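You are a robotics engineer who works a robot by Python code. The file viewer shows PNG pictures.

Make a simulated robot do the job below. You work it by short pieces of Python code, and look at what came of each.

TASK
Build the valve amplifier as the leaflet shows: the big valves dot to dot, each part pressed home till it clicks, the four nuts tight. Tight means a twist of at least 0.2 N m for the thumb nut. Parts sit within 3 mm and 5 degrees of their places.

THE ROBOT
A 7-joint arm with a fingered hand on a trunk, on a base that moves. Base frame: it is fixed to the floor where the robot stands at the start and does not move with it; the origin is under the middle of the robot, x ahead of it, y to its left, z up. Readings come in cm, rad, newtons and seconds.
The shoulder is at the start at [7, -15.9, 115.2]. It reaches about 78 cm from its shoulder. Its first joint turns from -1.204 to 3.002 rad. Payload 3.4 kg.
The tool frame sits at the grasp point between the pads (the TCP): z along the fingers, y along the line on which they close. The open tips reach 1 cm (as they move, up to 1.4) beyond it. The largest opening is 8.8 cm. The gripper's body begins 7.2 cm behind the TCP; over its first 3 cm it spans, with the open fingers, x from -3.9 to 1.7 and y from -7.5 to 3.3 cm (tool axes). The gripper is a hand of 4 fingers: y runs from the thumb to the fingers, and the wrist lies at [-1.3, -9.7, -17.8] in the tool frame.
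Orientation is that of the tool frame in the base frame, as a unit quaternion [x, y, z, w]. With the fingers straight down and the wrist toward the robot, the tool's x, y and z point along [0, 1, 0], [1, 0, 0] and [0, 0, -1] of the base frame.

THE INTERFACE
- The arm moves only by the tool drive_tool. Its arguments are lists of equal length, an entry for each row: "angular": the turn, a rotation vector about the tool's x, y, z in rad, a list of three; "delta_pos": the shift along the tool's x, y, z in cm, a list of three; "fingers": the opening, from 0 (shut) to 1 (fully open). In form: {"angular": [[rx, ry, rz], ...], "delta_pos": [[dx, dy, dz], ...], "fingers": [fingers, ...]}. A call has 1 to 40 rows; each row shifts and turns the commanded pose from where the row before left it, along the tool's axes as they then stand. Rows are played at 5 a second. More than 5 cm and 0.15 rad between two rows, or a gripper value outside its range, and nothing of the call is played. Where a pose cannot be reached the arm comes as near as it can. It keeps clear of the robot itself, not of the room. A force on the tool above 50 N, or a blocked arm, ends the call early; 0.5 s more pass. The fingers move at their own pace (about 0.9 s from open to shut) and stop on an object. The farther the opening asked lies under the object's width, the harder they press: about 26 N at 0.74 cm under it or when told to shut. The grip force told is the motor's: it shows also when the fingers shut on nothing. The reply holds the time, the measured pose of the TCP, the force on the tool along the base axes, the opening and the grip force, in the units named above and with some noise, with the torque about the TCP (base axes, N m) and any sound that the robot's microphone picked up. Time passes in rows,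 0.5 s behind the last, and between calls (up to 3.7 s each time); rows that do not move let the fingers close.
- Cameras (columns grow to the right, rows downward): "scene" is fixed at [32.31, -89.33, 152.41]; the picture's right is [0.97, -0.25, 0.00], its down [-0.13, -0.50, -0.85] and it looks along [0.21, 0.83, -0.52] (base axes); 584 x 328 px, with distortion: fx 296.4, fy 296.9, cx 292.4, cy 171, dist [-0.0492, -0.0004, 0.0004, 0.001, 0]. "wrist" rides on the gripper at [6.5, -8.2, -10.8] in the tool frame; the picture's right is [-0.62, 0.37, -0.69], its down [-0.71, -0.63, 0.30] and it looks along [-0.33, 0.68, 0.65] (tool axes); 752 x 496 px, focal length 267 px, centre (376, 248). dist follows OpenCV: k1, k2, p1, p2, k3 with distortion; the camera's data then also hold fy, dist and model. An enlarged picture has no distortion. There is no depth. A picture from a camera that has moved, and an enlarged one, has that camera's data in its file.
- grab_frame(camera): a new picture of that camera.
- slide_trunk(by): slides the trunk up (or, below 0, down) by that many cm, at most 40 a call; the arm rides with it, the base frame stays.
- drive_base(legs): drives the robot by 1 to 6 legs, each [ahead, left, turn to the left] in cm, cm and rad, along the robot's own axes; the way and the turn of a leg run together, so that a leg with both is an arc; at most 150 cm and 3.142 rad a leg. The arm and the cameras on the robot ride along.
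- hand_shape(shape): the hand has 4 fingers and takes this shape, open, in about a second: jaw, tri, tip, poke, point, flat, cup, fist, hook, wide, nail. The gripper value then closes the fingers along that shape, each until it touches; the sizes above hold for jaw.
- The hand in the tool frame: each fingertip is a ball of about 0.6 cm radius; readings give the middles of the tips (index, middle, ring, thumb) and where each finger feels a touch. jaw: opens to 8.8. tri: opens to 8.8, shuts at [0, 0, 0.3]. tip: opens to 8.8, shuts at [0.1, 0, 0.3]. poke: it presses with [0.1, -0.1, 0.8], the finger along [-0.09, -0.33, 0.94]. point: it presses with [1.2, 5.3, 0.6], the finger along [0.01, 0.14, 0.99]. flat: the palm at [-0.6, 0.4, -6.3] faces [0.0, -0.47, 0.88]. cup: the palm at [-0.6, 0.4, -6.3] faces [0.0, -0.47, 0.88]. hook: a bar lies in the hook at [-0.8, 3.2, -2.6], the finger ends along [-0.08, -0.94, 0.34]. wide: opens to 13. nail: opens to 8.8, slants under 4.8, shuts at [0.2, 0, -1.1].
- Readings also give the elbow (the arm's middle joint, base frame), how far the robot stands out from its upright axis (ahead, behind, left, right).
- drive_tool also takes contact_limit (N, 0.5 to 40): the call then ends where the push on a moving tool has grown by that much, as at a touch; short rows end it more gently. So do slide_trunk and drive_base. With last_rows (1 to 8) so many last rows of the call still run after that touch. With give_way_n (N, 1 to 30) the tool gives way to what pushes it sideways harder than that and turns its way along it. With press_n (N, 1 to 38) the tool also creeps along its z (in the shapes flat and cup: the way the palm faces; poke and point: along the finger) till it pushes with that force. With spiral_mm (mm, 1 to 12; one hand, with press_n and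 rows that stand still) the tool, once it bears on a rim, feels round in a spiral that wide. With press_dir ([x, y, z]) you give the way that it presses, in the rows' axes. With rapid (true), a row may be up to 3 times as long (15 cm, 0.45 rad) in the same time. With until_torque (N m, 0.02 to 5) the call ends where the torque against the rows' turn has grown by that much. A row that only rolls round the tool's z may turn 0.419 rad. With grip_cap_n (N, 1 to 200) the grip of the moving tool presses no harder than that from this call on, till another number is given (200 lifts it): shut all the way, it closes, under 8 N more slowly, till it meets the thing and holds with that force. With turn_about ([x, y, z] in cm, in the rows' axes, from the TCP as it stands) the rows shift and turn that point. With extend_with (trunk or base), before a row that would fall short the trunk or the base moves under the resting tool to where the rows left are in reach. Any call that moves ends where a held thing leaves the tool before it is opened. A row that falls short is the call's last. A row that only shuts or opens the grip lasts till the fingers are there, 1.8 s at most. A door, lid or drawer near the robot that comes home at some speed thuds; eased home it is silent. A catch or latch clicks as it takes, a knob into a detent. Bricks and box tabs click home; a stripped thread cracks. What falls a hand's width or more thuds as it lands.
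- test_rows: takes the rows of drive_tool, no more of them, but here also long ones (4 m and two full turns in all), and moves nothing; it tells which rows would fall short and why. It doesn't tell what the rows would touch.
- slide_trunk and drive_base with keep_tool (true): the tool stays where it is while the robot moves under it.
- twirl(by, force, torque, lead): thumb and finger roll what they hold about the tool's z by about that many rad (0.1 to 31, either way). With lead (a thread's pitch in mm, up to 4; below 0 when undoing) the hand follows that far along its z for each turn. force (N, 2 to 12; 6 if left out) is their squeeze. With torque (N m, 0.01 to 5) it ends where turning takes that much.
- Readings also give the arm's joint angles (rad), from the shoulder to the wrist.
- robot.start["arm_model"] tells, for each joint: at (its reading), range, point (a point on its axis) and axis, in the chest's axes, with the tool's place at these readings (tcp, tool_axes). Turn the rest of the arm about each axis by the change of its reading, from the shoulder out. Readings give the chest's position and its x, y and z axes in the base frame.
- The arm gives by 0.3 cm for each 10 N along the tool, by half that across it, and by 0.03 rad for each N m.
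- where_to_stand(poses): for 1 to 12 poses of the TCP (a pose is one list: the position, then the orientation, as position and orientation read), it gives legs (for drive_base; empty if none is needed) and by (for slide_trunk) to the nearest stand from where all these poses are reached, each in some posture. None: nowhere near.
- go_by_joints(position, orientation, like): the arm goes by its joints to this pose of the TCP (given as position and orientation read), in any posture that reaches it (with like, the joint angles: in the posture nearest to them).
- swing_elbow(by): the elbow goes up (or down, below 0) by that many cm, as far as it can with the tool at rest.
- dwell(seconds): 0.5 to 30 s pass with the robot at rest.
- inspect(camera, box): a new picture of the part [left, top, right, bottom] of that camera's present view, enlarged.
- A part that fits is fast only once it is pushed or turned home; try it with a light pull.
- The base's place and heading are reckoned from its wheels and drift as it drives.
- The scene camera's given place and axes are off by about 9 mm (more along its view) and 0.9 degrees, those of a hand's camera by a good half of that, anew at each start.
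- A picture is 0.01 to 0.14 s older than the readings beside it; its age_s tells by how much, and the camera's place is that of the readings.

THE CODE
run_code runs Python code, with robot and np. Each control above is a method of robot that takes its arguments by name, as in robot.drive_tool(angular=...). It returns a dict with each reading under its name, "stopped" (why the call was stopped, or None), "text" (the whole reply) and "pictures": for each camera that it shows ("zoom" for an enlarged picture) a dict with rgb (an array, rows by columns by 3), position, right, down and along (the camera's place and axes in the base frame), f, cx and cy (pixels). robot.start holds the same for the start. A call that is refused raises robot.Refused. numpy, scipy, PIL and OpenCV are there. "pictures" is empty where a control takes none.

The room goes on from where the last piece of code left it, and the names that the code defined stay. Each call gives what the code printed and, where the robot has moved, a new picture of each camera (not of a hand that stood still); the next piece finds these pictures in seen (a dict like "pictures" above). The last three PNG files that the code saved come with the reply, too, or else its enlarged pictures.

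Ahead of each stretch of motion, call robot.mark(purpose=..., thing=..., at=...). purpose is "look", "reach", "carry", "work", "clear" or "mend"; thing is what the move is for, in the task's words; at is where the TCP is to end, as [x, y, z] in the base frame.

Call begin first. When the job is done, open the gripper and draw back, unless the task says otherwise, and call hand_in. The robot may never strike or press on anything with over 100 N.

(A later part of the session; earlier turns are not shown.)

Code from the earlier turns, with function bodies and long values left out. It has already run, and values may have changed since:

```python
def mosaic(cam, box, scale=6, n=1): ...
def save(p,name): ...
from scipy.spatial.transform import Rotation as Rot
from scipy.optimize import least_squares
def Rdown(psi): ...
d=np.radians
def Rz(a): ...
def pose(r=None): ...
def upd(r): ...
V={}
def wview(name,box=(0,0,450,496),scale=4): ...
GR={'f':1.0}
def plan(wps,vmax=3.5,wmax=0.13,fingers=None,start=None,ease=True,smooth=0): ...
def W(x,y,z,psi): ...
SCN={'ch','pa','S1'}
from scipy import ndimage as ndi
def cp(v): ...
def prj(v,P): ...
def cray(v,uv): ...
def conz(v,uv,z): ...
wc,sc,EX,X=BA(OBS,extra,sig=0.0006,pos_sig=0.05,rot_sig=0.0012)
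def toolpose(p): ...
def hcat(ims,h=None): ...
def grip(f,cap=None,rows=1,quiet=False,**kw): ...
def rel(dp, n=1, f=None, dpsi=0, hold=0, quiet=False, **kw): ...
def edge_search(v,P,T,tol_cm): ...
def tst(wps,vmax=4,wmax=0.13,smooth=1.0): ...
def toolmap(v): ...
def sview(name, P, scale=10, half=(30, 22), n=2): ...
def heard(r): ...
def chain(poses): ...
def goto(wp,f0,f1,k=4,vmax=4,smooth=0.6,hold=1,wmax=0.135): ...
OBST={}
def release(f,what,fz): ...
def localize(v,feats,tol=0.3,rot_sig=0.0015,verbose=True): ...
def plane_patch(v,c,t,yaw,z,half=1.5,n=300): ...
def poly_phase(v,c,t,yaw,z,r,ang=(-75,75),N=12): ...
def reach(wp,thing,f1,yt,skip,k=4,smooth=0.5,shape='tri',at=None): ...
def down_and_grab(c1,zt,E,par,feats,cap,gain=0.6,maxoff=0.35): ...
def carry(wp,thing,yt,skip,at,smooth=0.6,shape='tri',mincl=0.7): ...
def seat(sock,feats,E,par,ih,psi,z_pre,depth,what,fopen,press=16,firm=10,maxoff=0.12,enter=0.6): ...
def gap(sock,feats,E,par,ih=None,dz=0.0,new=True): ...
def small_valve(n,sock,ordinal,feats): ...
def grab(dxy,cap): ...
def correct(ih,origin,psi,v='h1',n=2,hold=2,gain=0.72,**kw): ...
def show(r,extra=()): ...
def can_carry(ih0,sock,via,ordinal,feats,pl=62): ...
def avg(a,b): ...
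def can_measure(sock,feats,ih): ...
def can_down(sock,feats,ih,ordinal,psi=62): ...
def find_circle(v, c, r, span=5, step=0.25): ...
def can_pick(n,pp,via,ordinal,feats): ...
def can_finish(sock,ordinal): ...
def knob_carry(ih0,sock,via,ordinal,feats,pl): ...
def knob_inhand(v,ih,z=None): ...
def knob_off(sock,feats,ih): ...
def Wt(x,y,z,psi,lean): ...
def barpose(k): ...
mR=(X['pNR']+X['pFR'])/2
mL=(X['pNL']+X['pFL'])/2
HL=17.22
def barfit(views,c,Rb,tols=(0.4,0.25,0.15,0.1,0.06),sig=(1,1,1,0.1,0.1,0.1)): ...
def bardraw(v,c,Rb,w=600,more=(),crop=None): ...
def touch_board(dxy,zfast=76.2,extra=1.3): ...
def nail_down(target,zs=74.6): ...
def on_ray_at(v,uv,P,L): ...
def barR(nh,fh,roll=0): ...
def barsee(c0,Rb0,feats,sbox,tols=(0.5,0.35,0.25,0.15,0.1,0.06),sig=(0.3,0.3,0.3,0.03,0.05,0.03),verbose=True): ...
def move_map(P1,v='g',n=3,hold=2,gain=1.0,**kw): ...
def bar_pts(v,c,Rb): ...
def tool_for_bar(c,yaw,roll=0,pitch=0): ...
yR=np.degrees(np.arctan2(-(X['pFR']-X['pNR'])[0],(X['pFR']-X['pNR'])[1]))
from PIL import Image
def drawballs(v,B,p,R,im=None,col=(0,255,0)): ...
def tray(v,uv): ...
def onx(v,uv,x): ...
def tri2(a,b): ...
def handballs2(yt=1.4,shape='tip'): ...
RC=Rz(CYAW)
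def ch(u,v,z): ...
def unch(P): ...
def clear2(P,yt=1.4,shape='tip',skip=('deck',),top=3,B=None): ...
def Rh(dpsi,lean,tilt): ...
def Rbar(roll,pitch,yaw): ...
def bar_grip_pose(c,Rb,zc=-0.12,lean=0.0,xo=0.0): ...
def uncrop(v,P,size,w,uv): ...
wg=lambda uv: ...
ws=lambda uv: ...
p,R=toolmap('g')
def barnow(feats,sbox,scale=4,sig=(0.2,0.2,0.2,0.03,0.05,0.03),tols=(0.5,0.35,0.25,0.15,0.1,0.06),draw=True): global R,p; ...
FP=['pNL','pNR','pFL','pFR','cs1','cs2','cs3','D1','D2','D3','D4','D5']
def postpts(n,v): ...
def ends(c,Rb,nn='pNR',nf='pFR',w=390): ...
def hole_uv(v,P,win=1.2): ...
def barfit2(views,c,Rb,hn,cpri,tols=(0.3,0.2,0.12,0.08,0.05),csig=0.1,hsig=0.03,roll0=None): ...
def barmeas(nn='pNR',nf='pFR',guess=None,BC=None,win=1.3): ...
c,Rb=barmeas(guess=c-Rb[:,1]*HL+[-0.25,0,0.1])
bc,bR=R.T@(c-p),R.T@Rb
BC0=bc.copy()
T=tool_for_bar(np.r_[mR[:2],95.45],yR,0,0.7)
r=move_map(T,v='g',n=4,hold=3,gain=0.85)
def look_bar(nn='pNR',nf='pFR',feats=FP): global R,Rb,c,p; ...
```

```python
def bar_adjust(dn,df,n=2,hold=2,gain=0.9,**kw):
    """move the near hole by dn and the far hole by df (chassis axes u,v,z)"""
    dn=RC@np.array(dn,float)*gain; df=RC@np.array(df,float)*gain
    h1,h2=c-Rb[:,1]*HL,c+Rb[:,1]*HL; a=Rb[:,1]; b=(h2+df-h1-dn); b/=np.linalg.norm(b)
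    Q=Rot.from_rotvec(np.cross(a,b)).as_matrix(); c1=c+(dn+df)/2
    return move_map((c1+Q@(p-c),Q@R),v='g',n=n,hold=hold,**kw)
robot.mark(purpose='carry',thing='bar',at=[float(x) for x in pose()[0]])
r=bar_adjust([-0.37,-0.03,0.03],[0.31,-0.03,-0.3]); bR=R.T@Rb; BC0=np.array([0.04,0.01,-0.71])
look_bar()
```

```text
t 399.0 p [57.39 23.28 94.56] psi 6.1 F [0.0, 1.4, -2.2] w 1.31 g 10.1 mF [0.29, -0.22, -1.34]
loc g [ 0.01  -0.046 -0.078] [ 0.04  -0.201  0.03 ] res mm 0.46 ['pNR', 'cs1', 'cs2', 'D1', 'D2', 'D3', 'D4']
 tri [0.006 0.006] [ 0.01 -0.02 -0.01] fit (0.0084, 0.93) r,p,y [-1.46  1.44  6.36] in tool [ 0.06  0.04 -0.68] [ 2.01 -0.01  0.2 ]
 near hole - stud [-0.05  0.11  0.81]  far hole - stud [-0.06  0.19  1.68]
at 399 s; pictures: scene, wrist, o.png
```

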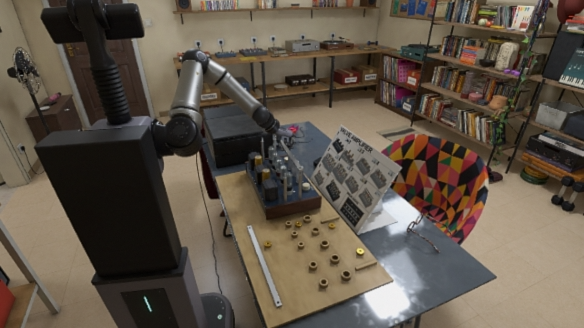

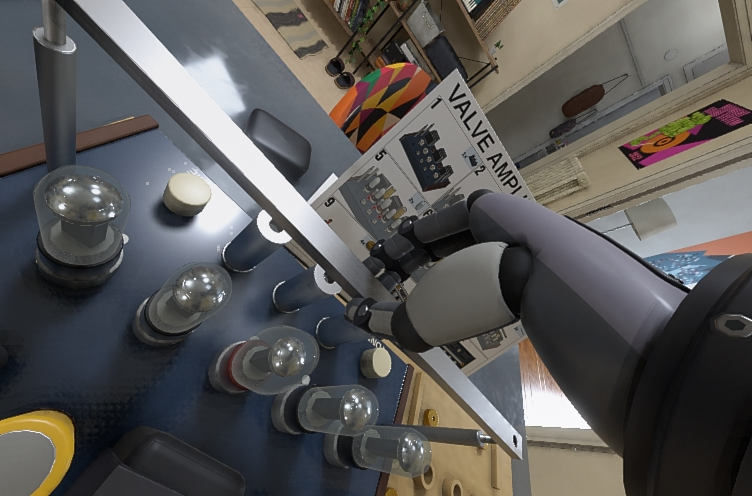

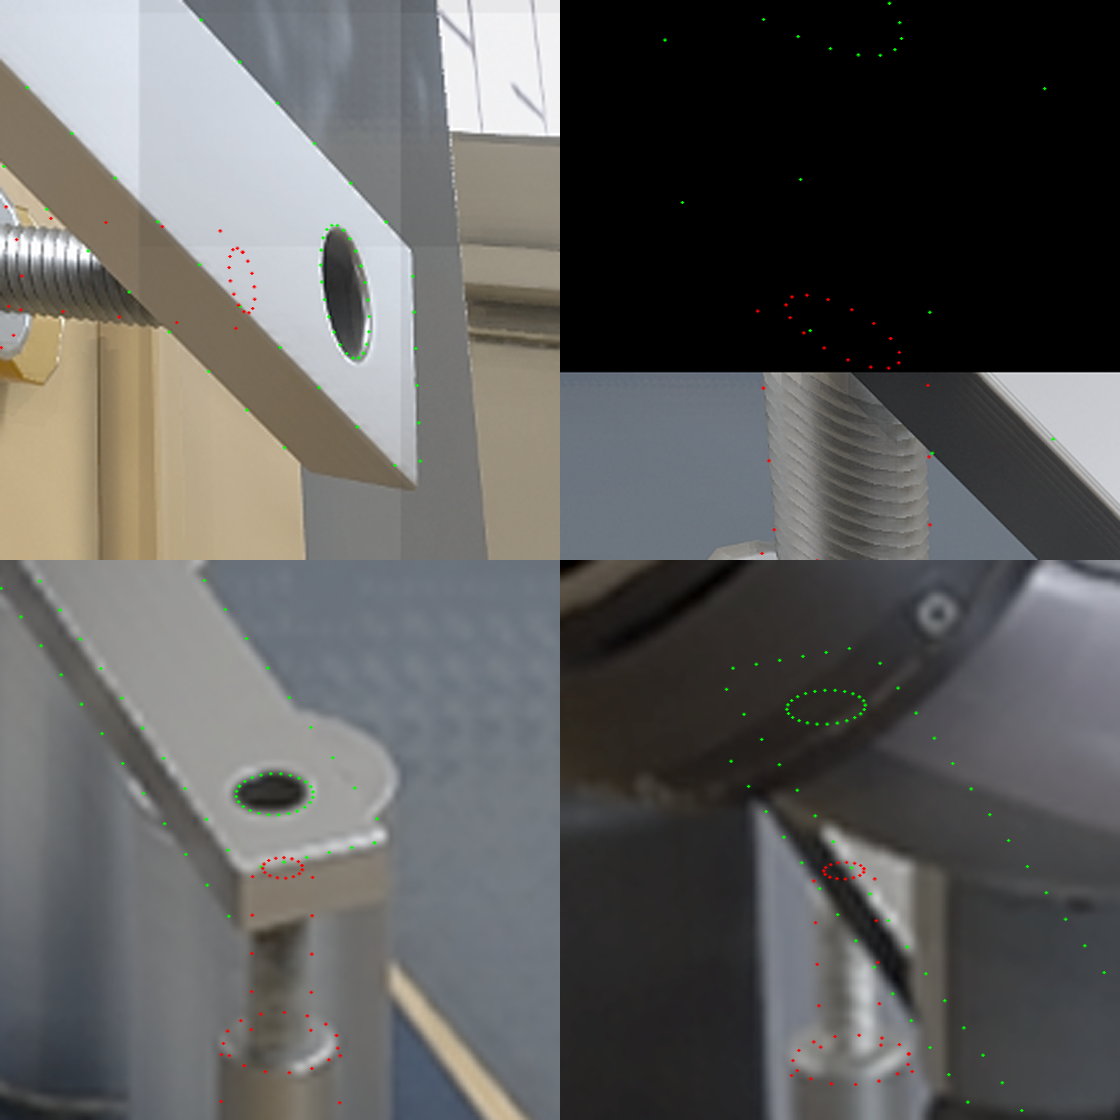

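```python
robot.mark(purpose='carry',thing='bar',at=[float(x) for x in pose()[0]-[0,0,0.65]])
r=bar_adjust([0.04,-0.12,-0.6],[0.04,-0.12,-0.7],n=3,hold=2,gain=1.0,contact_limit=2.5); bR=R.T@Rb; print(r.get('touch'))
look_bar()
```

```text
t 400.2 p [57.52 23.08 93.93] psi 6.1 F [-0.4, 0.4, -0.2] w 1.31 g 10.8 mF [0.01, 0.28, -1.35]
[[0.7, 0.74, 0.3], [-0.81, 0.7, 0.36], None, [0.07, -0.9, 0.19]]
loc g [-0.017  0.006 -0.052] [0.081 0.011 0.012] res mm 0.12 ['pNR', 'D1', 'D3', 'D4']
 tri [0.003 0.003] [ 0.02 -0.07 -0.03] fit (0.0084, 0.85) r,p,y [-0.51  1.77  6.42] in tool [ 0.09 -0.02 -0.75] [2.7  0.31 0.29]
 near hole - stud [ 0.01 -0.03  0.09]  far hole - stud [-0.04  0.04  1.16]
at 400 s; pictures: scene, wrist, o.png
```

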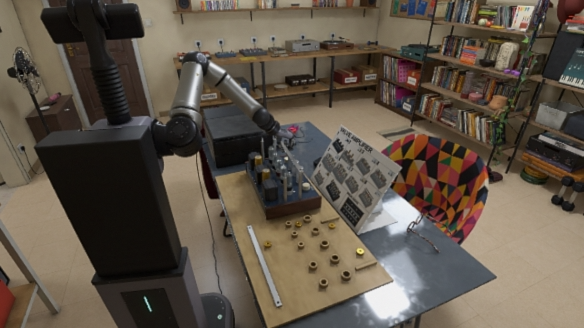

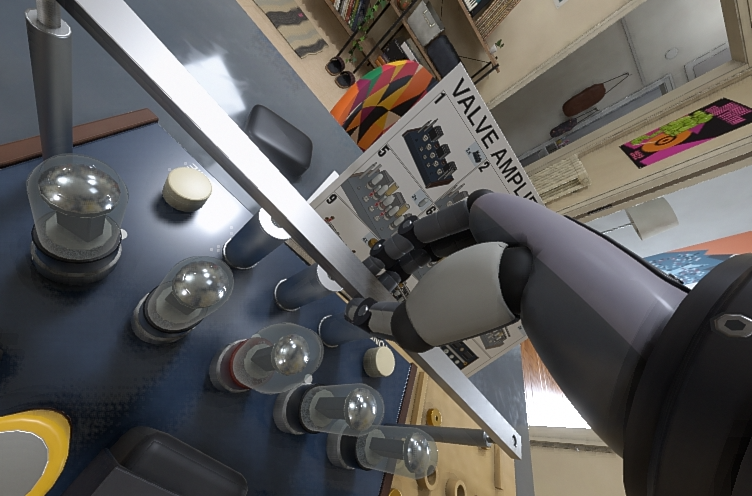

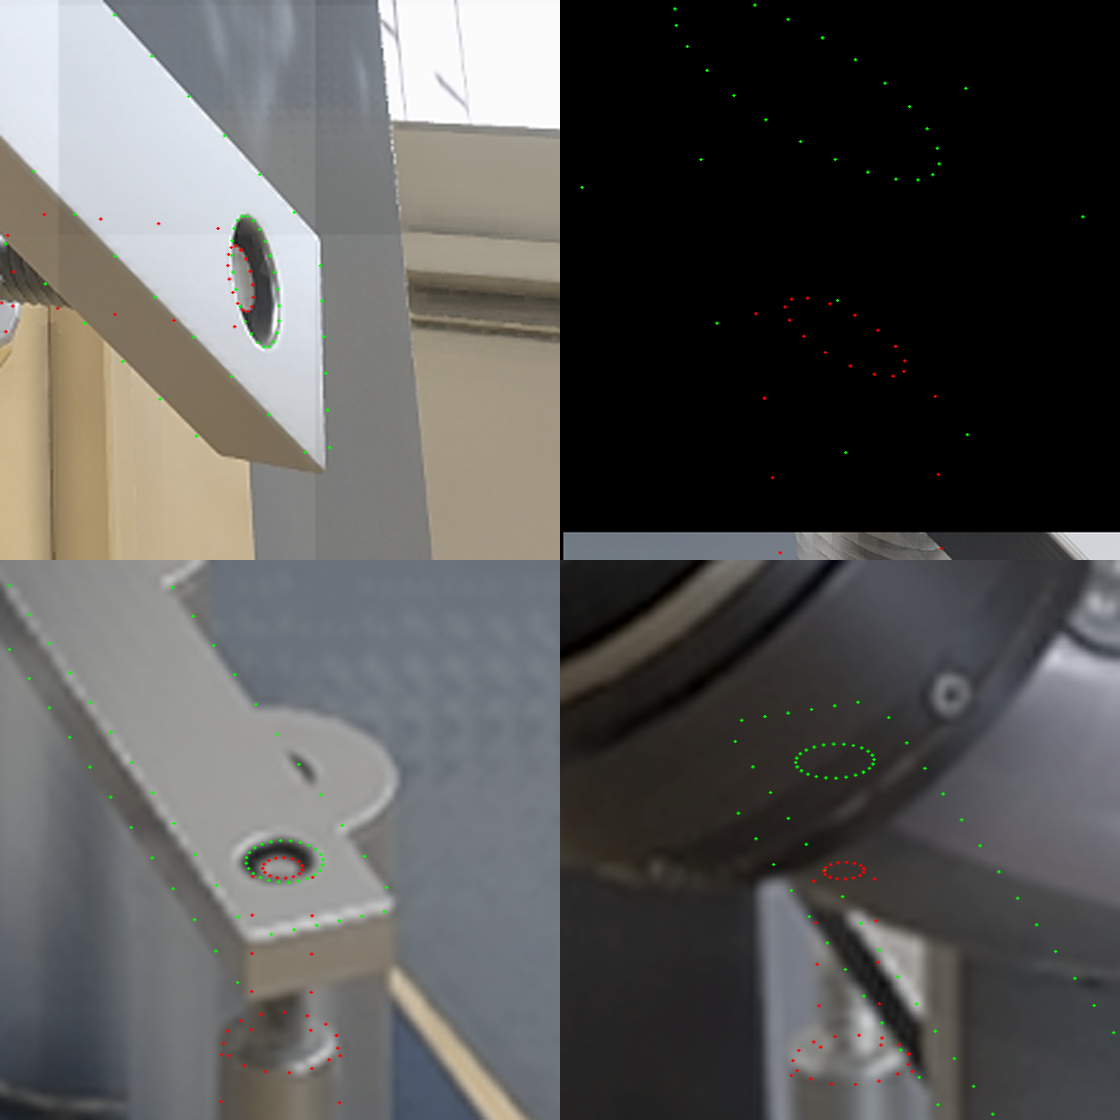

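```python
robot.mark(purpose='carry',thing='bar',at=[float(x) for x in pose()[0]-[0,0,1.0]])
r=bar_adjust([0.0,0,-0.5],[0.03,0,-1.5],n=5,hold=2,gain=1.0,contact_limit=2.5); bR=R.T@Rb; print(r.get('touch'))
wview('g',(0,0,620,496),scale=4); localize('g',FP); p,R=toolmap('g'); V['s1']=sview('s1',X['pNR']+[0,2,0],scale=14,n=4)
c,Rb,q=barfit(['g','s1'],p+R@BC0,R@bR,tols=(0.3,0.2,0.12,0.08,0.05),sig=(0.05,0.05,0.05,0.03,0.05,0.03))
print(q,np.degrees(Rot.from_matrix(Rb).as_euler('yxz')).round(2),'near',((c-Rb[:,1]*HL-X['pNR'])@RC).round(2),'far',((c+Rb[:,1]*HL-X['pFR'])@RC).round(2)); ends(c,Rb,w=560)
```

```text
t 401.9 p [57.48 23.08 92.99] psi 6.2 F [-0.2, -1.1, -2.0] w 1.31 g 9.6 mF [-0.2, -0.06, -0.92]
[[0.66, 0.79, 0.31], [-0.81, 0.73, 0.28], None, [-0.01, -0.84, 0.24]]
loc g [-0.002 -0.096  0.009] [ 0.052 -0.012  0.06 ] res mm 0.14 ['pNR', 'D1', 'D3', 'D4']
(0.0108, 0.79) [-1.06  0.02  6.44] near [ 0.03 -0.05 -0.33] far [-0.02  0.04 -0.32]
at 402 s; pictures: scene, wrist, o.png
```

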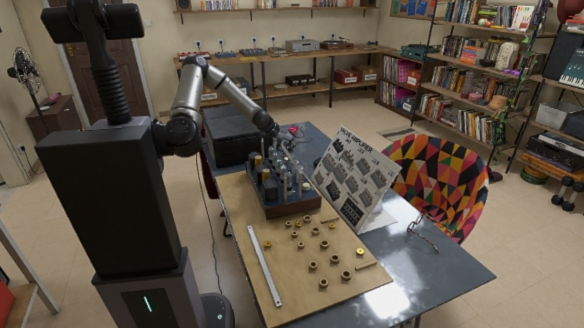

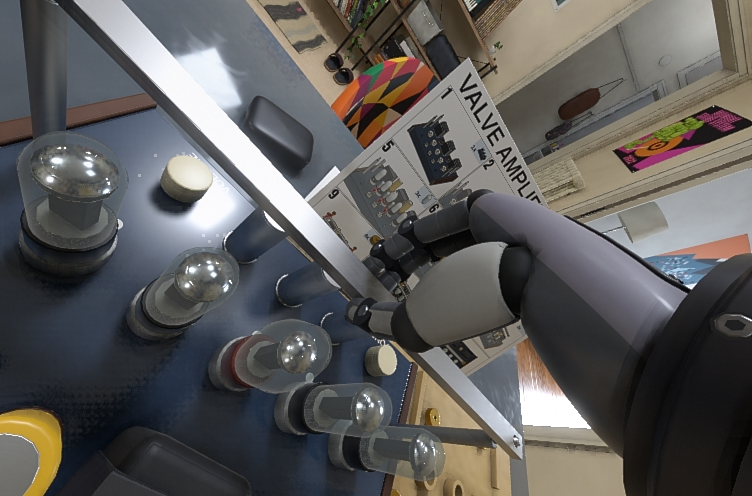

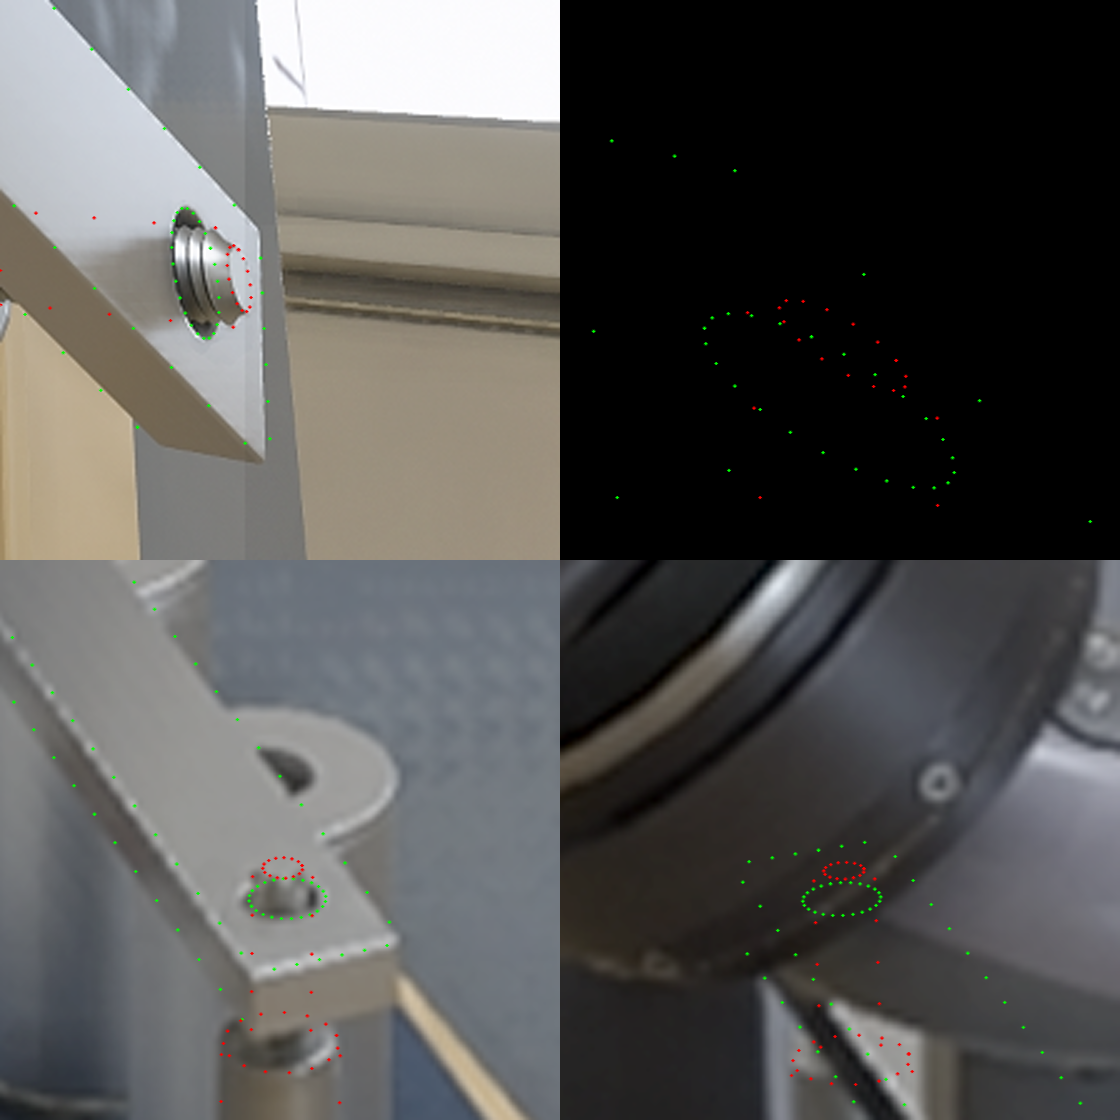

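```python
robot.mark(purpose='carry',thing='bar',at=[float(x) for x in pose()[0]-[0,0,0.95]])
r=rel([0,0,-1.15],n=6,hold=2,contact_limit=3.5); print(r.get('touch'),r['text'].split('\n')[-1],heard(r))
```

```text
t 403.9 p [57.44 23.05 92.2 ] psi 6.2 F [-0.4, 1.0, 1.1] w 1.18 g 9.8 STOP stopped in row 7: the force on the tool changed by as much as was aske
[[0.71, 0.7, 0.21], [-0.83, 0.74, 0.35], None, [0.06, -0.86, 0.21]] stopped in row 7: the force on the tool changed by as much as was asked; the commanded pose now lies on the row's line, as far along as the tool got None
at 404 s; pictures: scene, wrist
```

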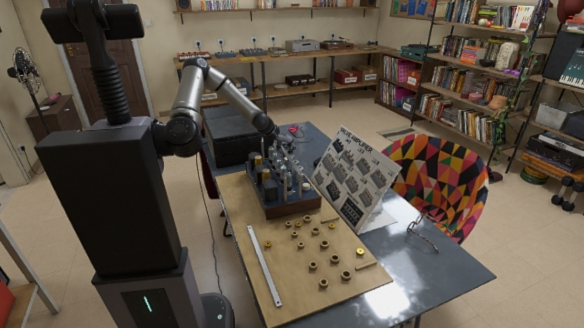

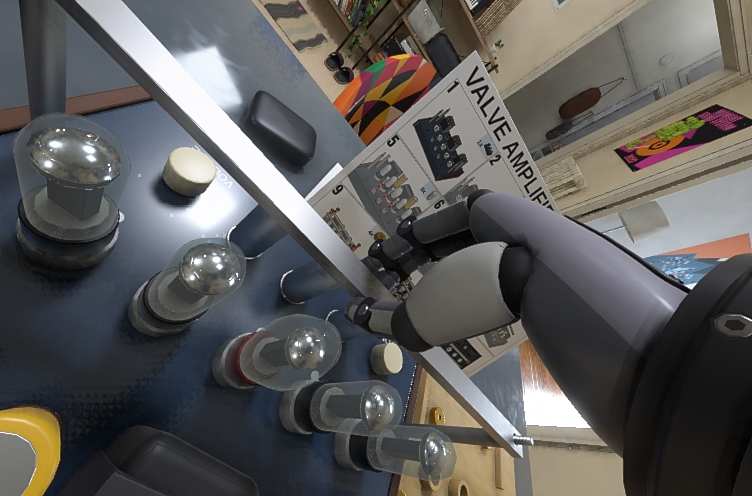

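```python
wview('g',(0,0,620,496),scale=4); localize('g',FP); p,R=toolmap('g'); V['s1']=sview('s1',X['pNR']+[0,2,-0.5],scale=14,n=4)
c,Rb,q=barfit(['g','s1'],p+R@BC0,R@bR,tols=(0.3,0.2,0.12,0.08,0.05),sig=(0.05,0.05,0.1,0.03,0.05,0.03))
print(q,np.degrees(Rot.from_matrix(Rb).as_euler('yxz')).round(2),'near',((c-Rb[:,1]*HL-X['pNR'])@RC).round(2),'far',((c+Rb[:,1]*HL-X['pFR'])@RC).round(2))
save(hcat([bardraw(v,c,Rb,520,crop=(X['pNR']-[0,0,1.5],2.8)) for v in ('g','s1')]),'o.png')
print(clear2(pose(),1.9,'tri'))
```

```text
loc g [ 0.    -0.023  0.012] [-0.035 -0.004  0.029] res mm 0.34 ['D1', 'D3', 'D4']
(0.0142, 0.75) [ 1.36 -0.07  6.58] near [ 0.04 -0.11 -1.15] far [-0.1  -0.02 -1.19]
[(0.07, 'r'), (2.27, 'r_b'), (3.69, 'cs2')]
at 404 s; pictures: o.png
```

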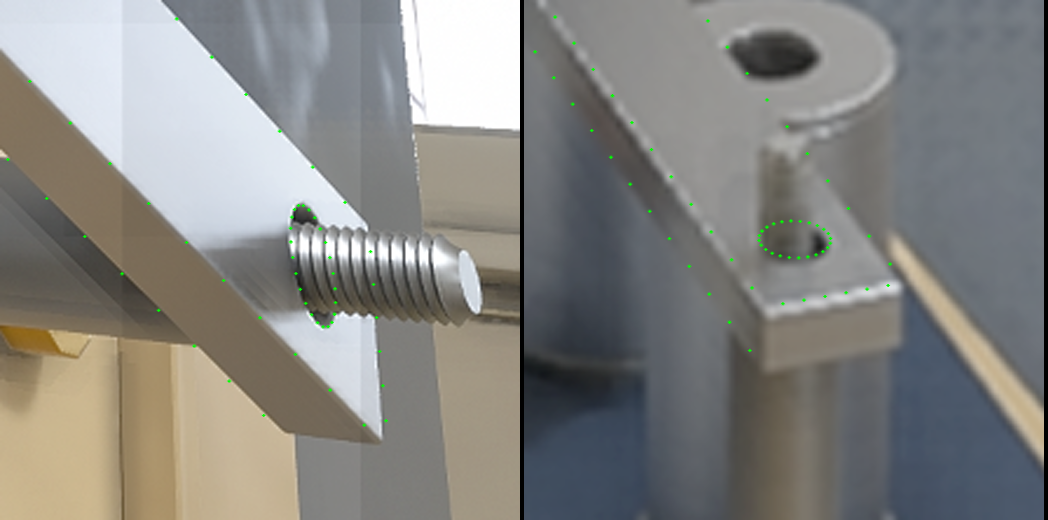

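```python
r=release(0.26,'bar',1.0)
OBST['barR']=('b',3.2,0,0.8,18.42,92.85)
cA,yA=barpose('A'); uA=np.array([-np.sin(d(yA)),np.cos(d(yA)),0]); pivA=cA+uA*18.42
tgtA=pivA-uA*25.0; print(cA,yA,tgtA)
p0,R0=pose()
wp=[(p0+[0,0,4.3],R0),W(60,8,97.5,6),W(57,-8,96,7),W(46,-21,85,yA),W(tgtA[0],tgtA[1]-0.15,79.0,yA)]
PP=plan(wp,4,0.135,smooth=0.5); print([clear2(P,1.9,'tri',top=1)[0] for P in PP]); print(tst(wp,4,0.135,0.5))
robot.mark(purpose='reach',thing='bar',at=[float(tgtA[0]),float(tgtA[1]),74.3])
r=goto(wp,0.26,0.4,k=4,vmax=4,smooth=0.5,hold=0)
r=upd(robot.hand_shape(shape='nail')); GR['f']=1
r=goto([W(tgtA[0],tgtA[1]-0.15,76.2,yA)],0.31,0.31,vmax=0.8,smooth=0,hold=2); show(r,['fingertips'])
wview('q',(0,0,620,496),scale=3); localize('q',['n1','n2','n3','n4']); p,R=toolmap('q')
V['sh']=mosaic('scene',[235,205,320,315],scale=10,n=2)
c,Rb,q=barfit(['q','sh'],cA,barR(X['barA_n'],X['barA_f']),tols=(0.3,0.2,0.12,0.08,0.05),sig=(0.2,0.2,0.05,0.005,0.005,0.02)); print(q,c,np.degrees(Rot.from_matrix(Rb).as_euler('yxz')),R.T@(c-p))
save(hcat([bardraw('q',c,Rb,700),bardraw('sh',c,Rb,560)]),'o.png')
```

```text
t 405.3 p [57.42 23.04 92.17] psi 6.2 F [-0.4, -0.3, -0.7] w 2.30 g 0.0
[ 39.897 -17.897  75.36 ] 7.4208252355172215 [ 40.747 -24.422  75.36 ]
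[(0.81, 'barR'), (2.87, 'barR'), (3.17, 'barR'), (3.41, 'barR'), (3.67, 'barR'), (2.78, 'pNR'), (3.16, 'pNR'), (5.45, 'barR'), (8.47, 'barR'), (11.57, 'barR'), (13.71, 'barR'), (15.98, 'barR'), (18.22, 'pNLb'), (20.63, 'pNLb'), (22.5, 'tr0'), (24.09, 'tr0'), (25.88, 'tr0'), (26.92, 'tr0')]
(None, 18)
t 410.2 p [ 40.8  -24.33  78.87] psi 7.5 F [0.0, 0.6, -0.4] w 3.52 g 0.1 | joint angles [2.602, 1.663, -1.97, 2.119, 2.368, -1.635, -2.585] | elbow [47.91, -7.31, 111.22]
t 413.0 p [ 40.71 -24.83  76.33] psi 7.4 F [0.0, 0.1, 0.6] w 2.63 g 0.1 mF [0.38, -0.04, 0.2] | joint angles [2.615, 1.73, -1.934, 2.044, 2.423, -1.604, -2.602] | elbow [47.26, -8.07, 109.71]
t 413.0 p [ 40.71 -24.83  76.33] psi 7.4 F [0.0, 0.1, 0.6] w 2.63 g 0.1 mF [0.38, -0.04, 0.2] | fingertips [[0.24, 1.75, -1.12], [-0.72, -0.31, -3.98], [-2.09, -0.58, -4.7], [0.09, -2.04, -1.21]]
loc q [-0.015 -0.054 -0.056] [-0.006  0.005 -0.003] res mm 0.00 ['n1']
(0.0264, 0.67) [ 39.867 -17.958  75.431] [-0.04   0.211  7.571] [6.913 0.073 0.792]
at 413 s; pictures: scene, wrist, o.png
```

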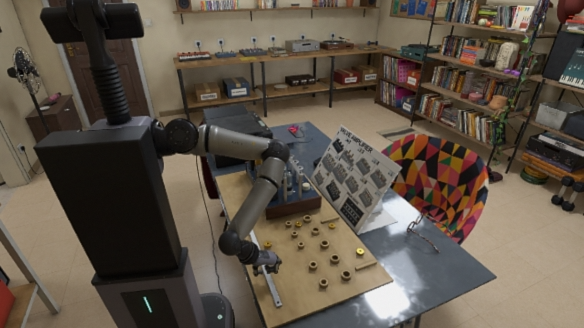

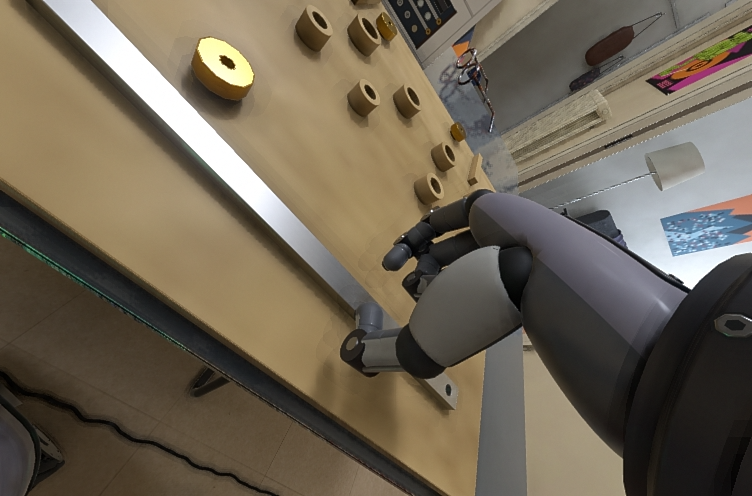

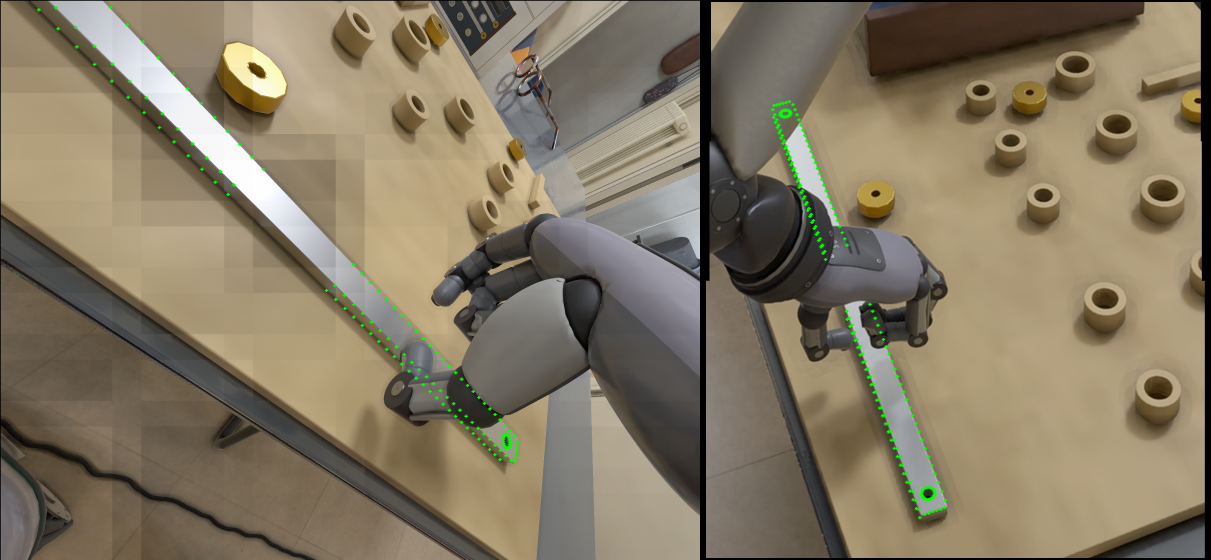

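```python
tg=c-Rb[:,1]*6.7
r=nail_down(tg); show(r)
robot.mark(purpose='work',thing='bar',at=[float(x) for x in pose()[0]])
r=grip(0,cap=6,rows=2,press_n=3); print(r.get('touch'))
# plan the swing about the far end
piv=c+Rb[:,1]*18.42; piv[2]=74.6
p0,R0=pose(); e0=toolmap('q')[0]-toolpose(V['q'])[0]
hc=HOLD['c1']; yF=np.degrees(np.arctan2(hc[0]-piv[0],-(hc[1]-piv[1])))+0.5; print('final yaw',yF,np.linalg.norm((hc-piv)[:2]))
def swing(yaw,el):
    y0=np.degrees(Rot.from_matrix(Rb).as_euler('yxz'))[2]
    Q=Rz(d(yaw))@Rot.from_rotvec([-d(el),0,0]).as_matrix()@Rz(-d(y0)); pv=piv-e0
    return pv+Q@(p0-pv)+Rz(d(yaw))@np.array([0,-0.15,0]),Q@R0
wp=[swing(8,4),swing(11,9)]+[swing(y,9.3) for y in (17,24,31)]+[swing(yF,7.5),swing(yF,4.0)]
print([w[0].round(1) for w in wp],tst(wp,1.6,0.06,0.5),chain(wp))
Image.fromarray(np.zeros((8,8,3),np.uint8)).save('o.png')
```

```text
move [ 0.232  0.071 -1.814]
t 415.0 p [ 40.86 -24.81  74.05] psi 7.4 F [0.5, -0.5, 0.0] w 2.68 g 0.1 mF [0.21, 0.15, -0.11] | fingertips [[0.22, 1.93, -1.1], [-0.72, -0.31, -3.98], [-2.09, -0.58, -4.7], [0.09, -2.04, -1.21]]
None
t 415.0 p [ 40.86 -24.81  74.05] psi 7.4 F [0.5, -0.5, 0.0] w 2.68 g 0.1 mF [0.21, 0.15, -0.11]
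t 417.2 p [ 40.92 -24.87  73.95] psi 7.4 F [0.2, -0.5, 2.8] w 1.12 g 6.6 mF [1.11, 0.37, 3.3] | fingertips [[0.21, 1.13, -1.08], [-0.64, -0.25, -4.77], [-2.09, -0.59, -5.37], [0.16, -1.44, -1.15]]
[[0.1, 0.77, -0.75], None, None, [0.1, -0.95, -0.9]]
final yaw 37.533731925992576 30.838985313922784
[array([ 41.1, -25. ,  75.7]), array([ 42.4, -24.6,  77.9]), array([ 45. , -23.9,  78.1]), array([ 47.9, -22.8,  78.1]), array([ 50.6, -21.4,  78.1]), array([ 53.1, -19.8,  77.3]), array([ 53.1, -19.9,  75.7])] (None, 13) None
at 417 s; pictures: scene, wrist, o.png
```

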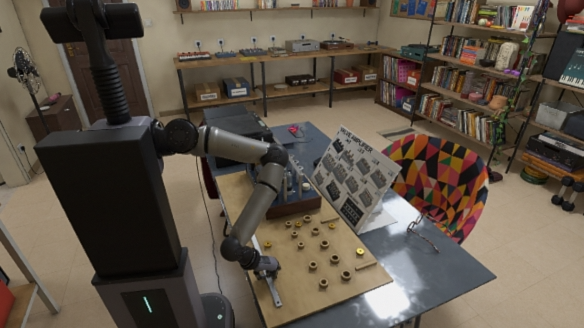

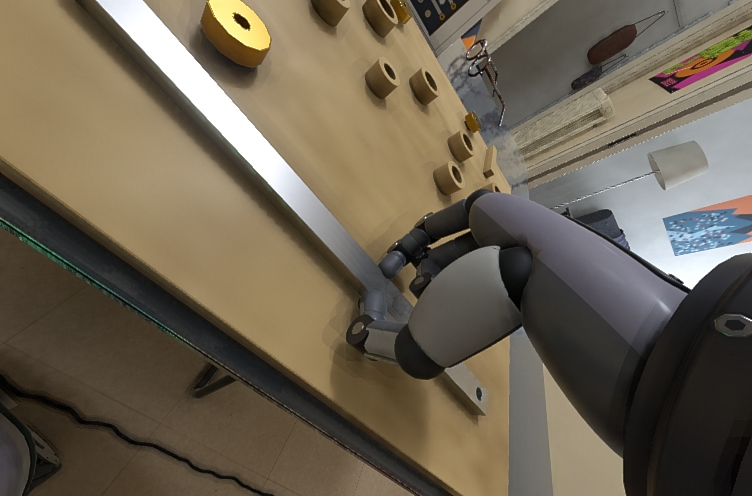

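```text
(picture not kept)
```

```python
robot.mark(purpose='carry',thing='bar',at=[float(x) for x in wp[-1][0]])
r=goto(wp,0,0,vmax=1.4,wmax=0.06,smooth=0.5,hold=2); print(r.get('touch'))
V['sh']=mosaic('scene',[235,205,345,315],scale=9,n=2); save(drawballs('sh',[],p,R),'o.png')
```

```text
t 420.5 p [ 53.04 -19.92  75.58] psi 37.4 F [-0.3, 0.3, 0.9] w 1.10 g 5.9 mF [-0.47, 0.12, 0.16] | joint angles [2.602, 1.522, -1.815, 1.768, 2.135, -1.332, -2.756] | elbow [48.4, -5.12, 114.53]
[[0.09, 0.64, -0.74], None, None, [-0.07, -0.91, -0.65]]
at 421 s; pictures: scene, wrist, o.png
```

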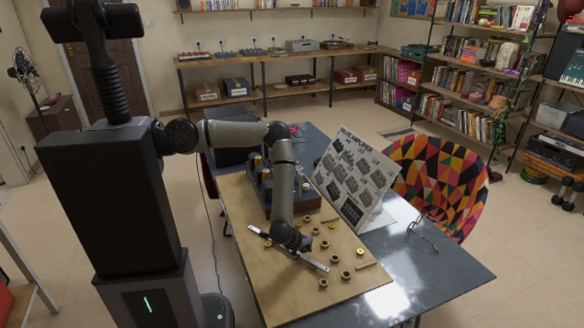

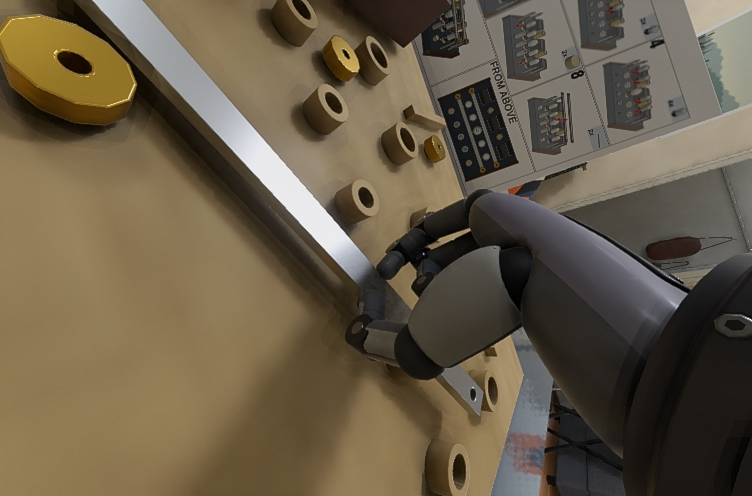

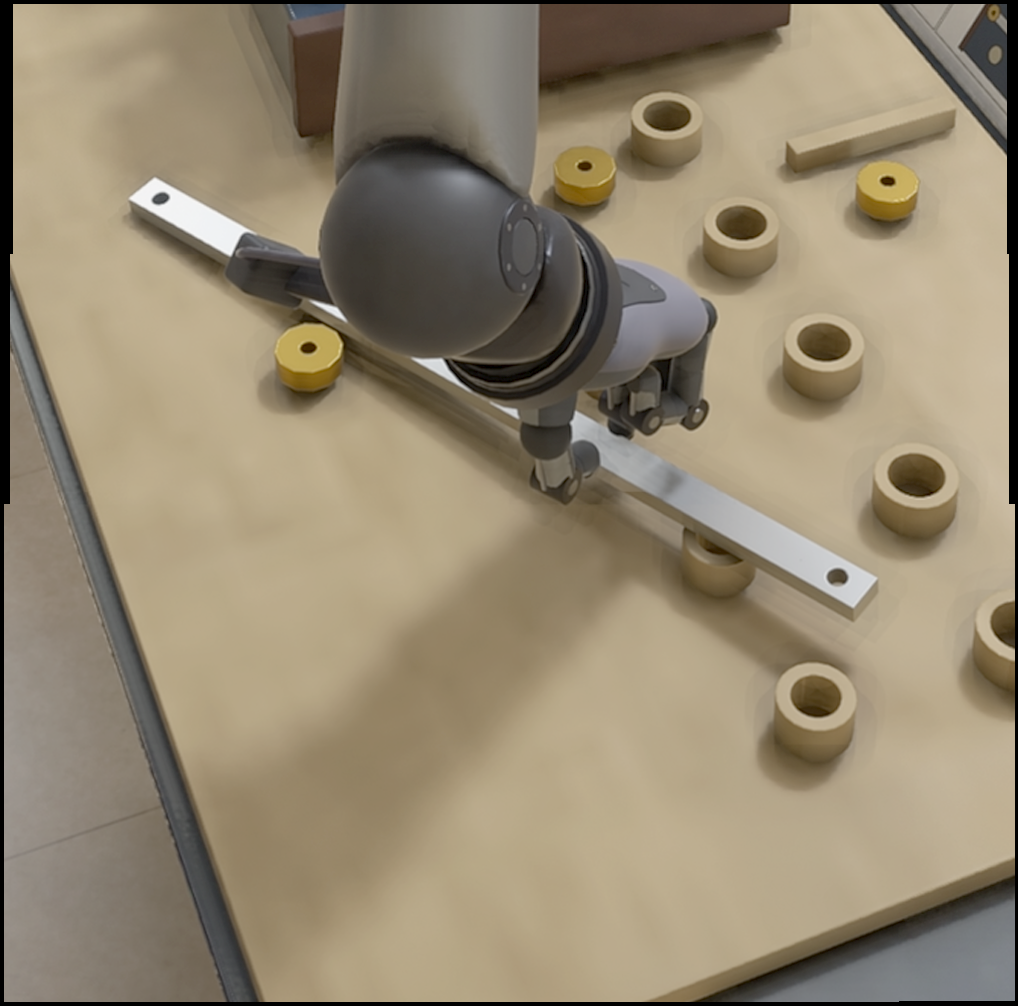

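```python
wview('g',(0,0,620,496),scale=3); localize('g',['n1','n2','n3','n4']); p,R=toolmap('g')
hf=conz('sh',np.array([160,198.]),75.46); hn=conz('sh',np.array([837,576.]),77.35); print(np.linalg.norm(hf-hn))
c,Rb,q=barfit(['g','sh'],(hf+hn)/2,barR(hn,hf),tols=(0.4,0.3,0.2,0.12,0.08,0.05),sig=(0.3,0.3,0.2,0.02,0.05,0.02)); print(q,c,np.degrees(Rot.from_matrix(Rb).as_euler('yxz')),R.T@(c-p))
hl=Rb.T@(HOLD['c1']-c); print('holder in bar frame',hl,'nut',Rb.T@(X['n1']-c))
assert abs(hl[0])<0.7
gap=max(0.0,-hl[2]-0.8-0.05); print('gap',gap)
r=rel([0,0,-min(gap*0.82+0.05,0.6)],n=2,hold=1,contact_limit=2)
r=release(0.33,'bar',0)
V['sh']=mosaic('scene',[235,205,345,315],scale=9,n=2); wview('g',(0,0,620,496),scale=3); localize('g',['n1','n2','n3','n4']); p,R=toolmap('g')
c,Rb,q=barfit(['g','sh'],c,Rb,tols=(0.4,0.3,0.2,0.12,0.08,0.05),sig=(0.3,0.3,0.2,0.02,0.05,0.02)); print(q,c,np.degrees(Rot.from_matrix(Rb).as_euler('yxz')),Rb.T@(HOLD['c1']-c))
save(hcat([bardraw('g',c,Rb,700),bardraw('sh',c,Rb,700)]),'o.png')
```

```text
loc g [-0.003 -0.039 -0.063] [ 0.007 -0.02   0.042] res mm 0.03 ['n1', 'n2']
34.51426828291277
(0.0228, 0.74) [ 48.698 -14.405  76.448] [-2.824 -3.055 37.374] [ 7.021 -0.125 -1.357]
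holder in bar frame [ -0.246 -12.288  -0.893] nut [-2.703  5.961 -0.006]
gap 0.04326374433135764
t 421.4 p [ 53.03 -19.9   75.54] psi 37.4 F [0.5, -0.5, 2.4] w 1.10 g 6.3
t 423.0 p [ 53.09 -19.9   75.5 ] psi 37.4 F [0.7, 1.1, 0.6] w 2.91 g 0.1 mF [-0.22, -0.04, 0.71]
loc g [-0.063 -0.12  -0.014] [-0.005 -0.    -0.005] res mm 0.01 ['n1', 'n2']
(0.0198, 0.75) [ 48.737 -14.369  76.406] [-0.33  -3.08  37.386] [ -0.263 -12.294  -0.866]
at 423 s; pictures: scene, wrist, o.png
```

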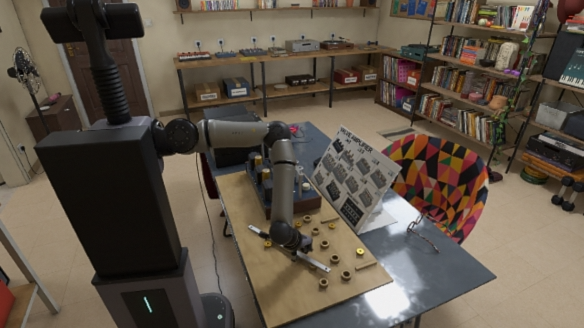

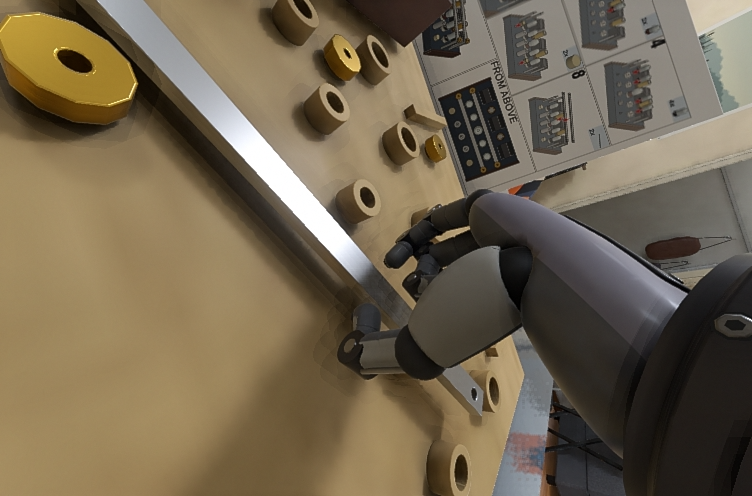

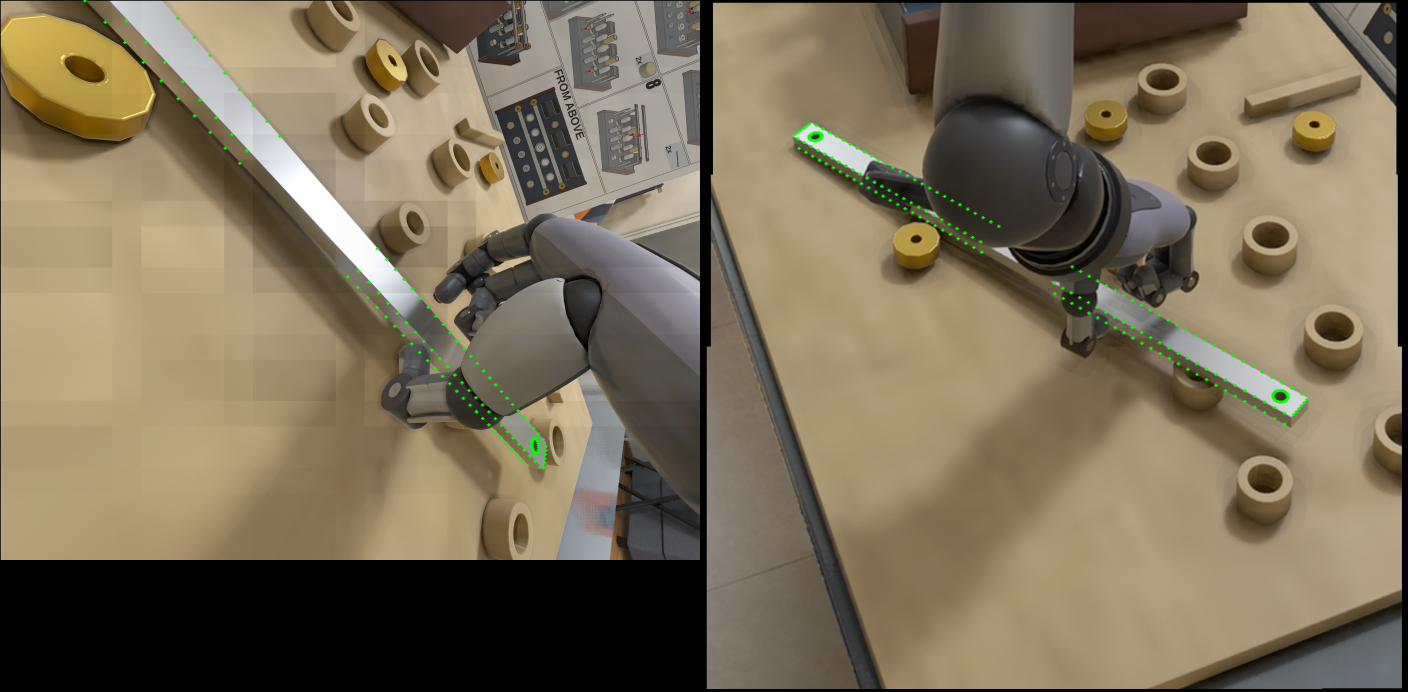

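```python
cB,RB=c,barR(c-Rb[:,1]*HL,c+Rb[:,1]*HL)
G=bar_grip_pose(cB,RB,zc=-0.25); p0,R0=pose()
bc,bR=G[1].T@(cB-G[0]),G[1].T@RB
wp=[(p0+[0,0,2.2],R0),(G[0]-G[1][:,2]*3.9,G[1])]
def pathA():
    return [tool_for_bar([49.6,-14.6,81],37.4,0,-2),tool_for_bar([52,-15,91],34,0,0),tool_for_bar([54.5,-12,97.3],26,0,0),tool_for_bar([56.3,-1,97.6],12,0,0),tool_for_bar([55,11,97.4],yL,0,0),tool_for_bar(mL+[0,0,2.2],yL)]
yL=np.degrees(np.arctan2(-(X['pFL']-X['pNL'])[0],(X['pFL']-X['pNL'])[1])); print(yL)
print(chain(wp+[G]+pathA()+[tool_for_bar(mL+[0,0,-1.2],yL)]))
robot.mark(purpose='reach',thing='bar',at=[float(x) for x in G[0]])
r=goto(wp,0.33,0.33,vmax=2.2,smooth=0.5,hold=0)
r=upd(robot.hand_shape(shape='tri')); GR['f']=1
r=goto([(G[0]-G[1][:,2]*1.9,G[1])],0.32,0.32,vmax=0.6,smooth=0,hold=2); show(r,['fingertips'])
wview('g',(0,0,620,496),scale=4); localize('g',['n1','n2','n3','n4']); p,R=toolmap('g'); V['sh']=mosaic('scene',[235,205,345,315],scale=9,n=2)
c,Rb,q=barfit(['g','sh'],cB,RB,tols=(0.3,0.2,0.12,0.08,0.05),sig=(0.2,0.2,0.1,0.02,0.02,0.02)); print(q,c,np.degrees(Rot.from_matrix(Rb).as_euler('yxz')),R.T@(c-p))
save(hcat([bardraw('g',c,Rb,700),bardraw('sh',c,Rb,700)]),'o.png')
```

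```text
6.300956326642094
None
t 424.7 p [ 48.84 -14.32  79.78] psi 37.2 F [1.0, -0.9, 0.2] w 2.92 g 0.0 | joint angles [2.595, 1.312, -1.756, 2.126, 2.142, -1.368, -2.911] | elbow [48.4, -1.96, 119.47]
t 427.4 p [ 48.7  -14.07  77.59] psi 37.3 F [0.6, 0.1, -1.0] w 2.82 g 0.0 mF [-0.15, 0.11, -0.03] | joint angles [2.606, 1.368, -1.724, 2.077, 2.164, -1.34, -2.929] | elbow [48.41, -2.69, 117.97]
t 427.4 p [ 48.7  -14.07  77.59] psi 37.3 F [0.6, 0.1, -1.0] w 2.82 g 0.0 mF [-0.15, 0.11, -0.03] | fingertips [[0.69, 1.99, 0.24], [-0.76, 2.04, 0.44], [-2.08, -0.58, -4.74], [0.02, -1.96, 0.19]]
loc g [ 0.01  -0.133 -0.069] [-0.013  0.007  0.022] res mm 0.03 ['n1', 'n2']
(0.0212, 0.89) [ 48.765 -14.292  76.324] [-0.403 -3.035 37.391] [-0.092 -0.037  1.214]
at 427 s; pictures: scene, wrist, o.png
```

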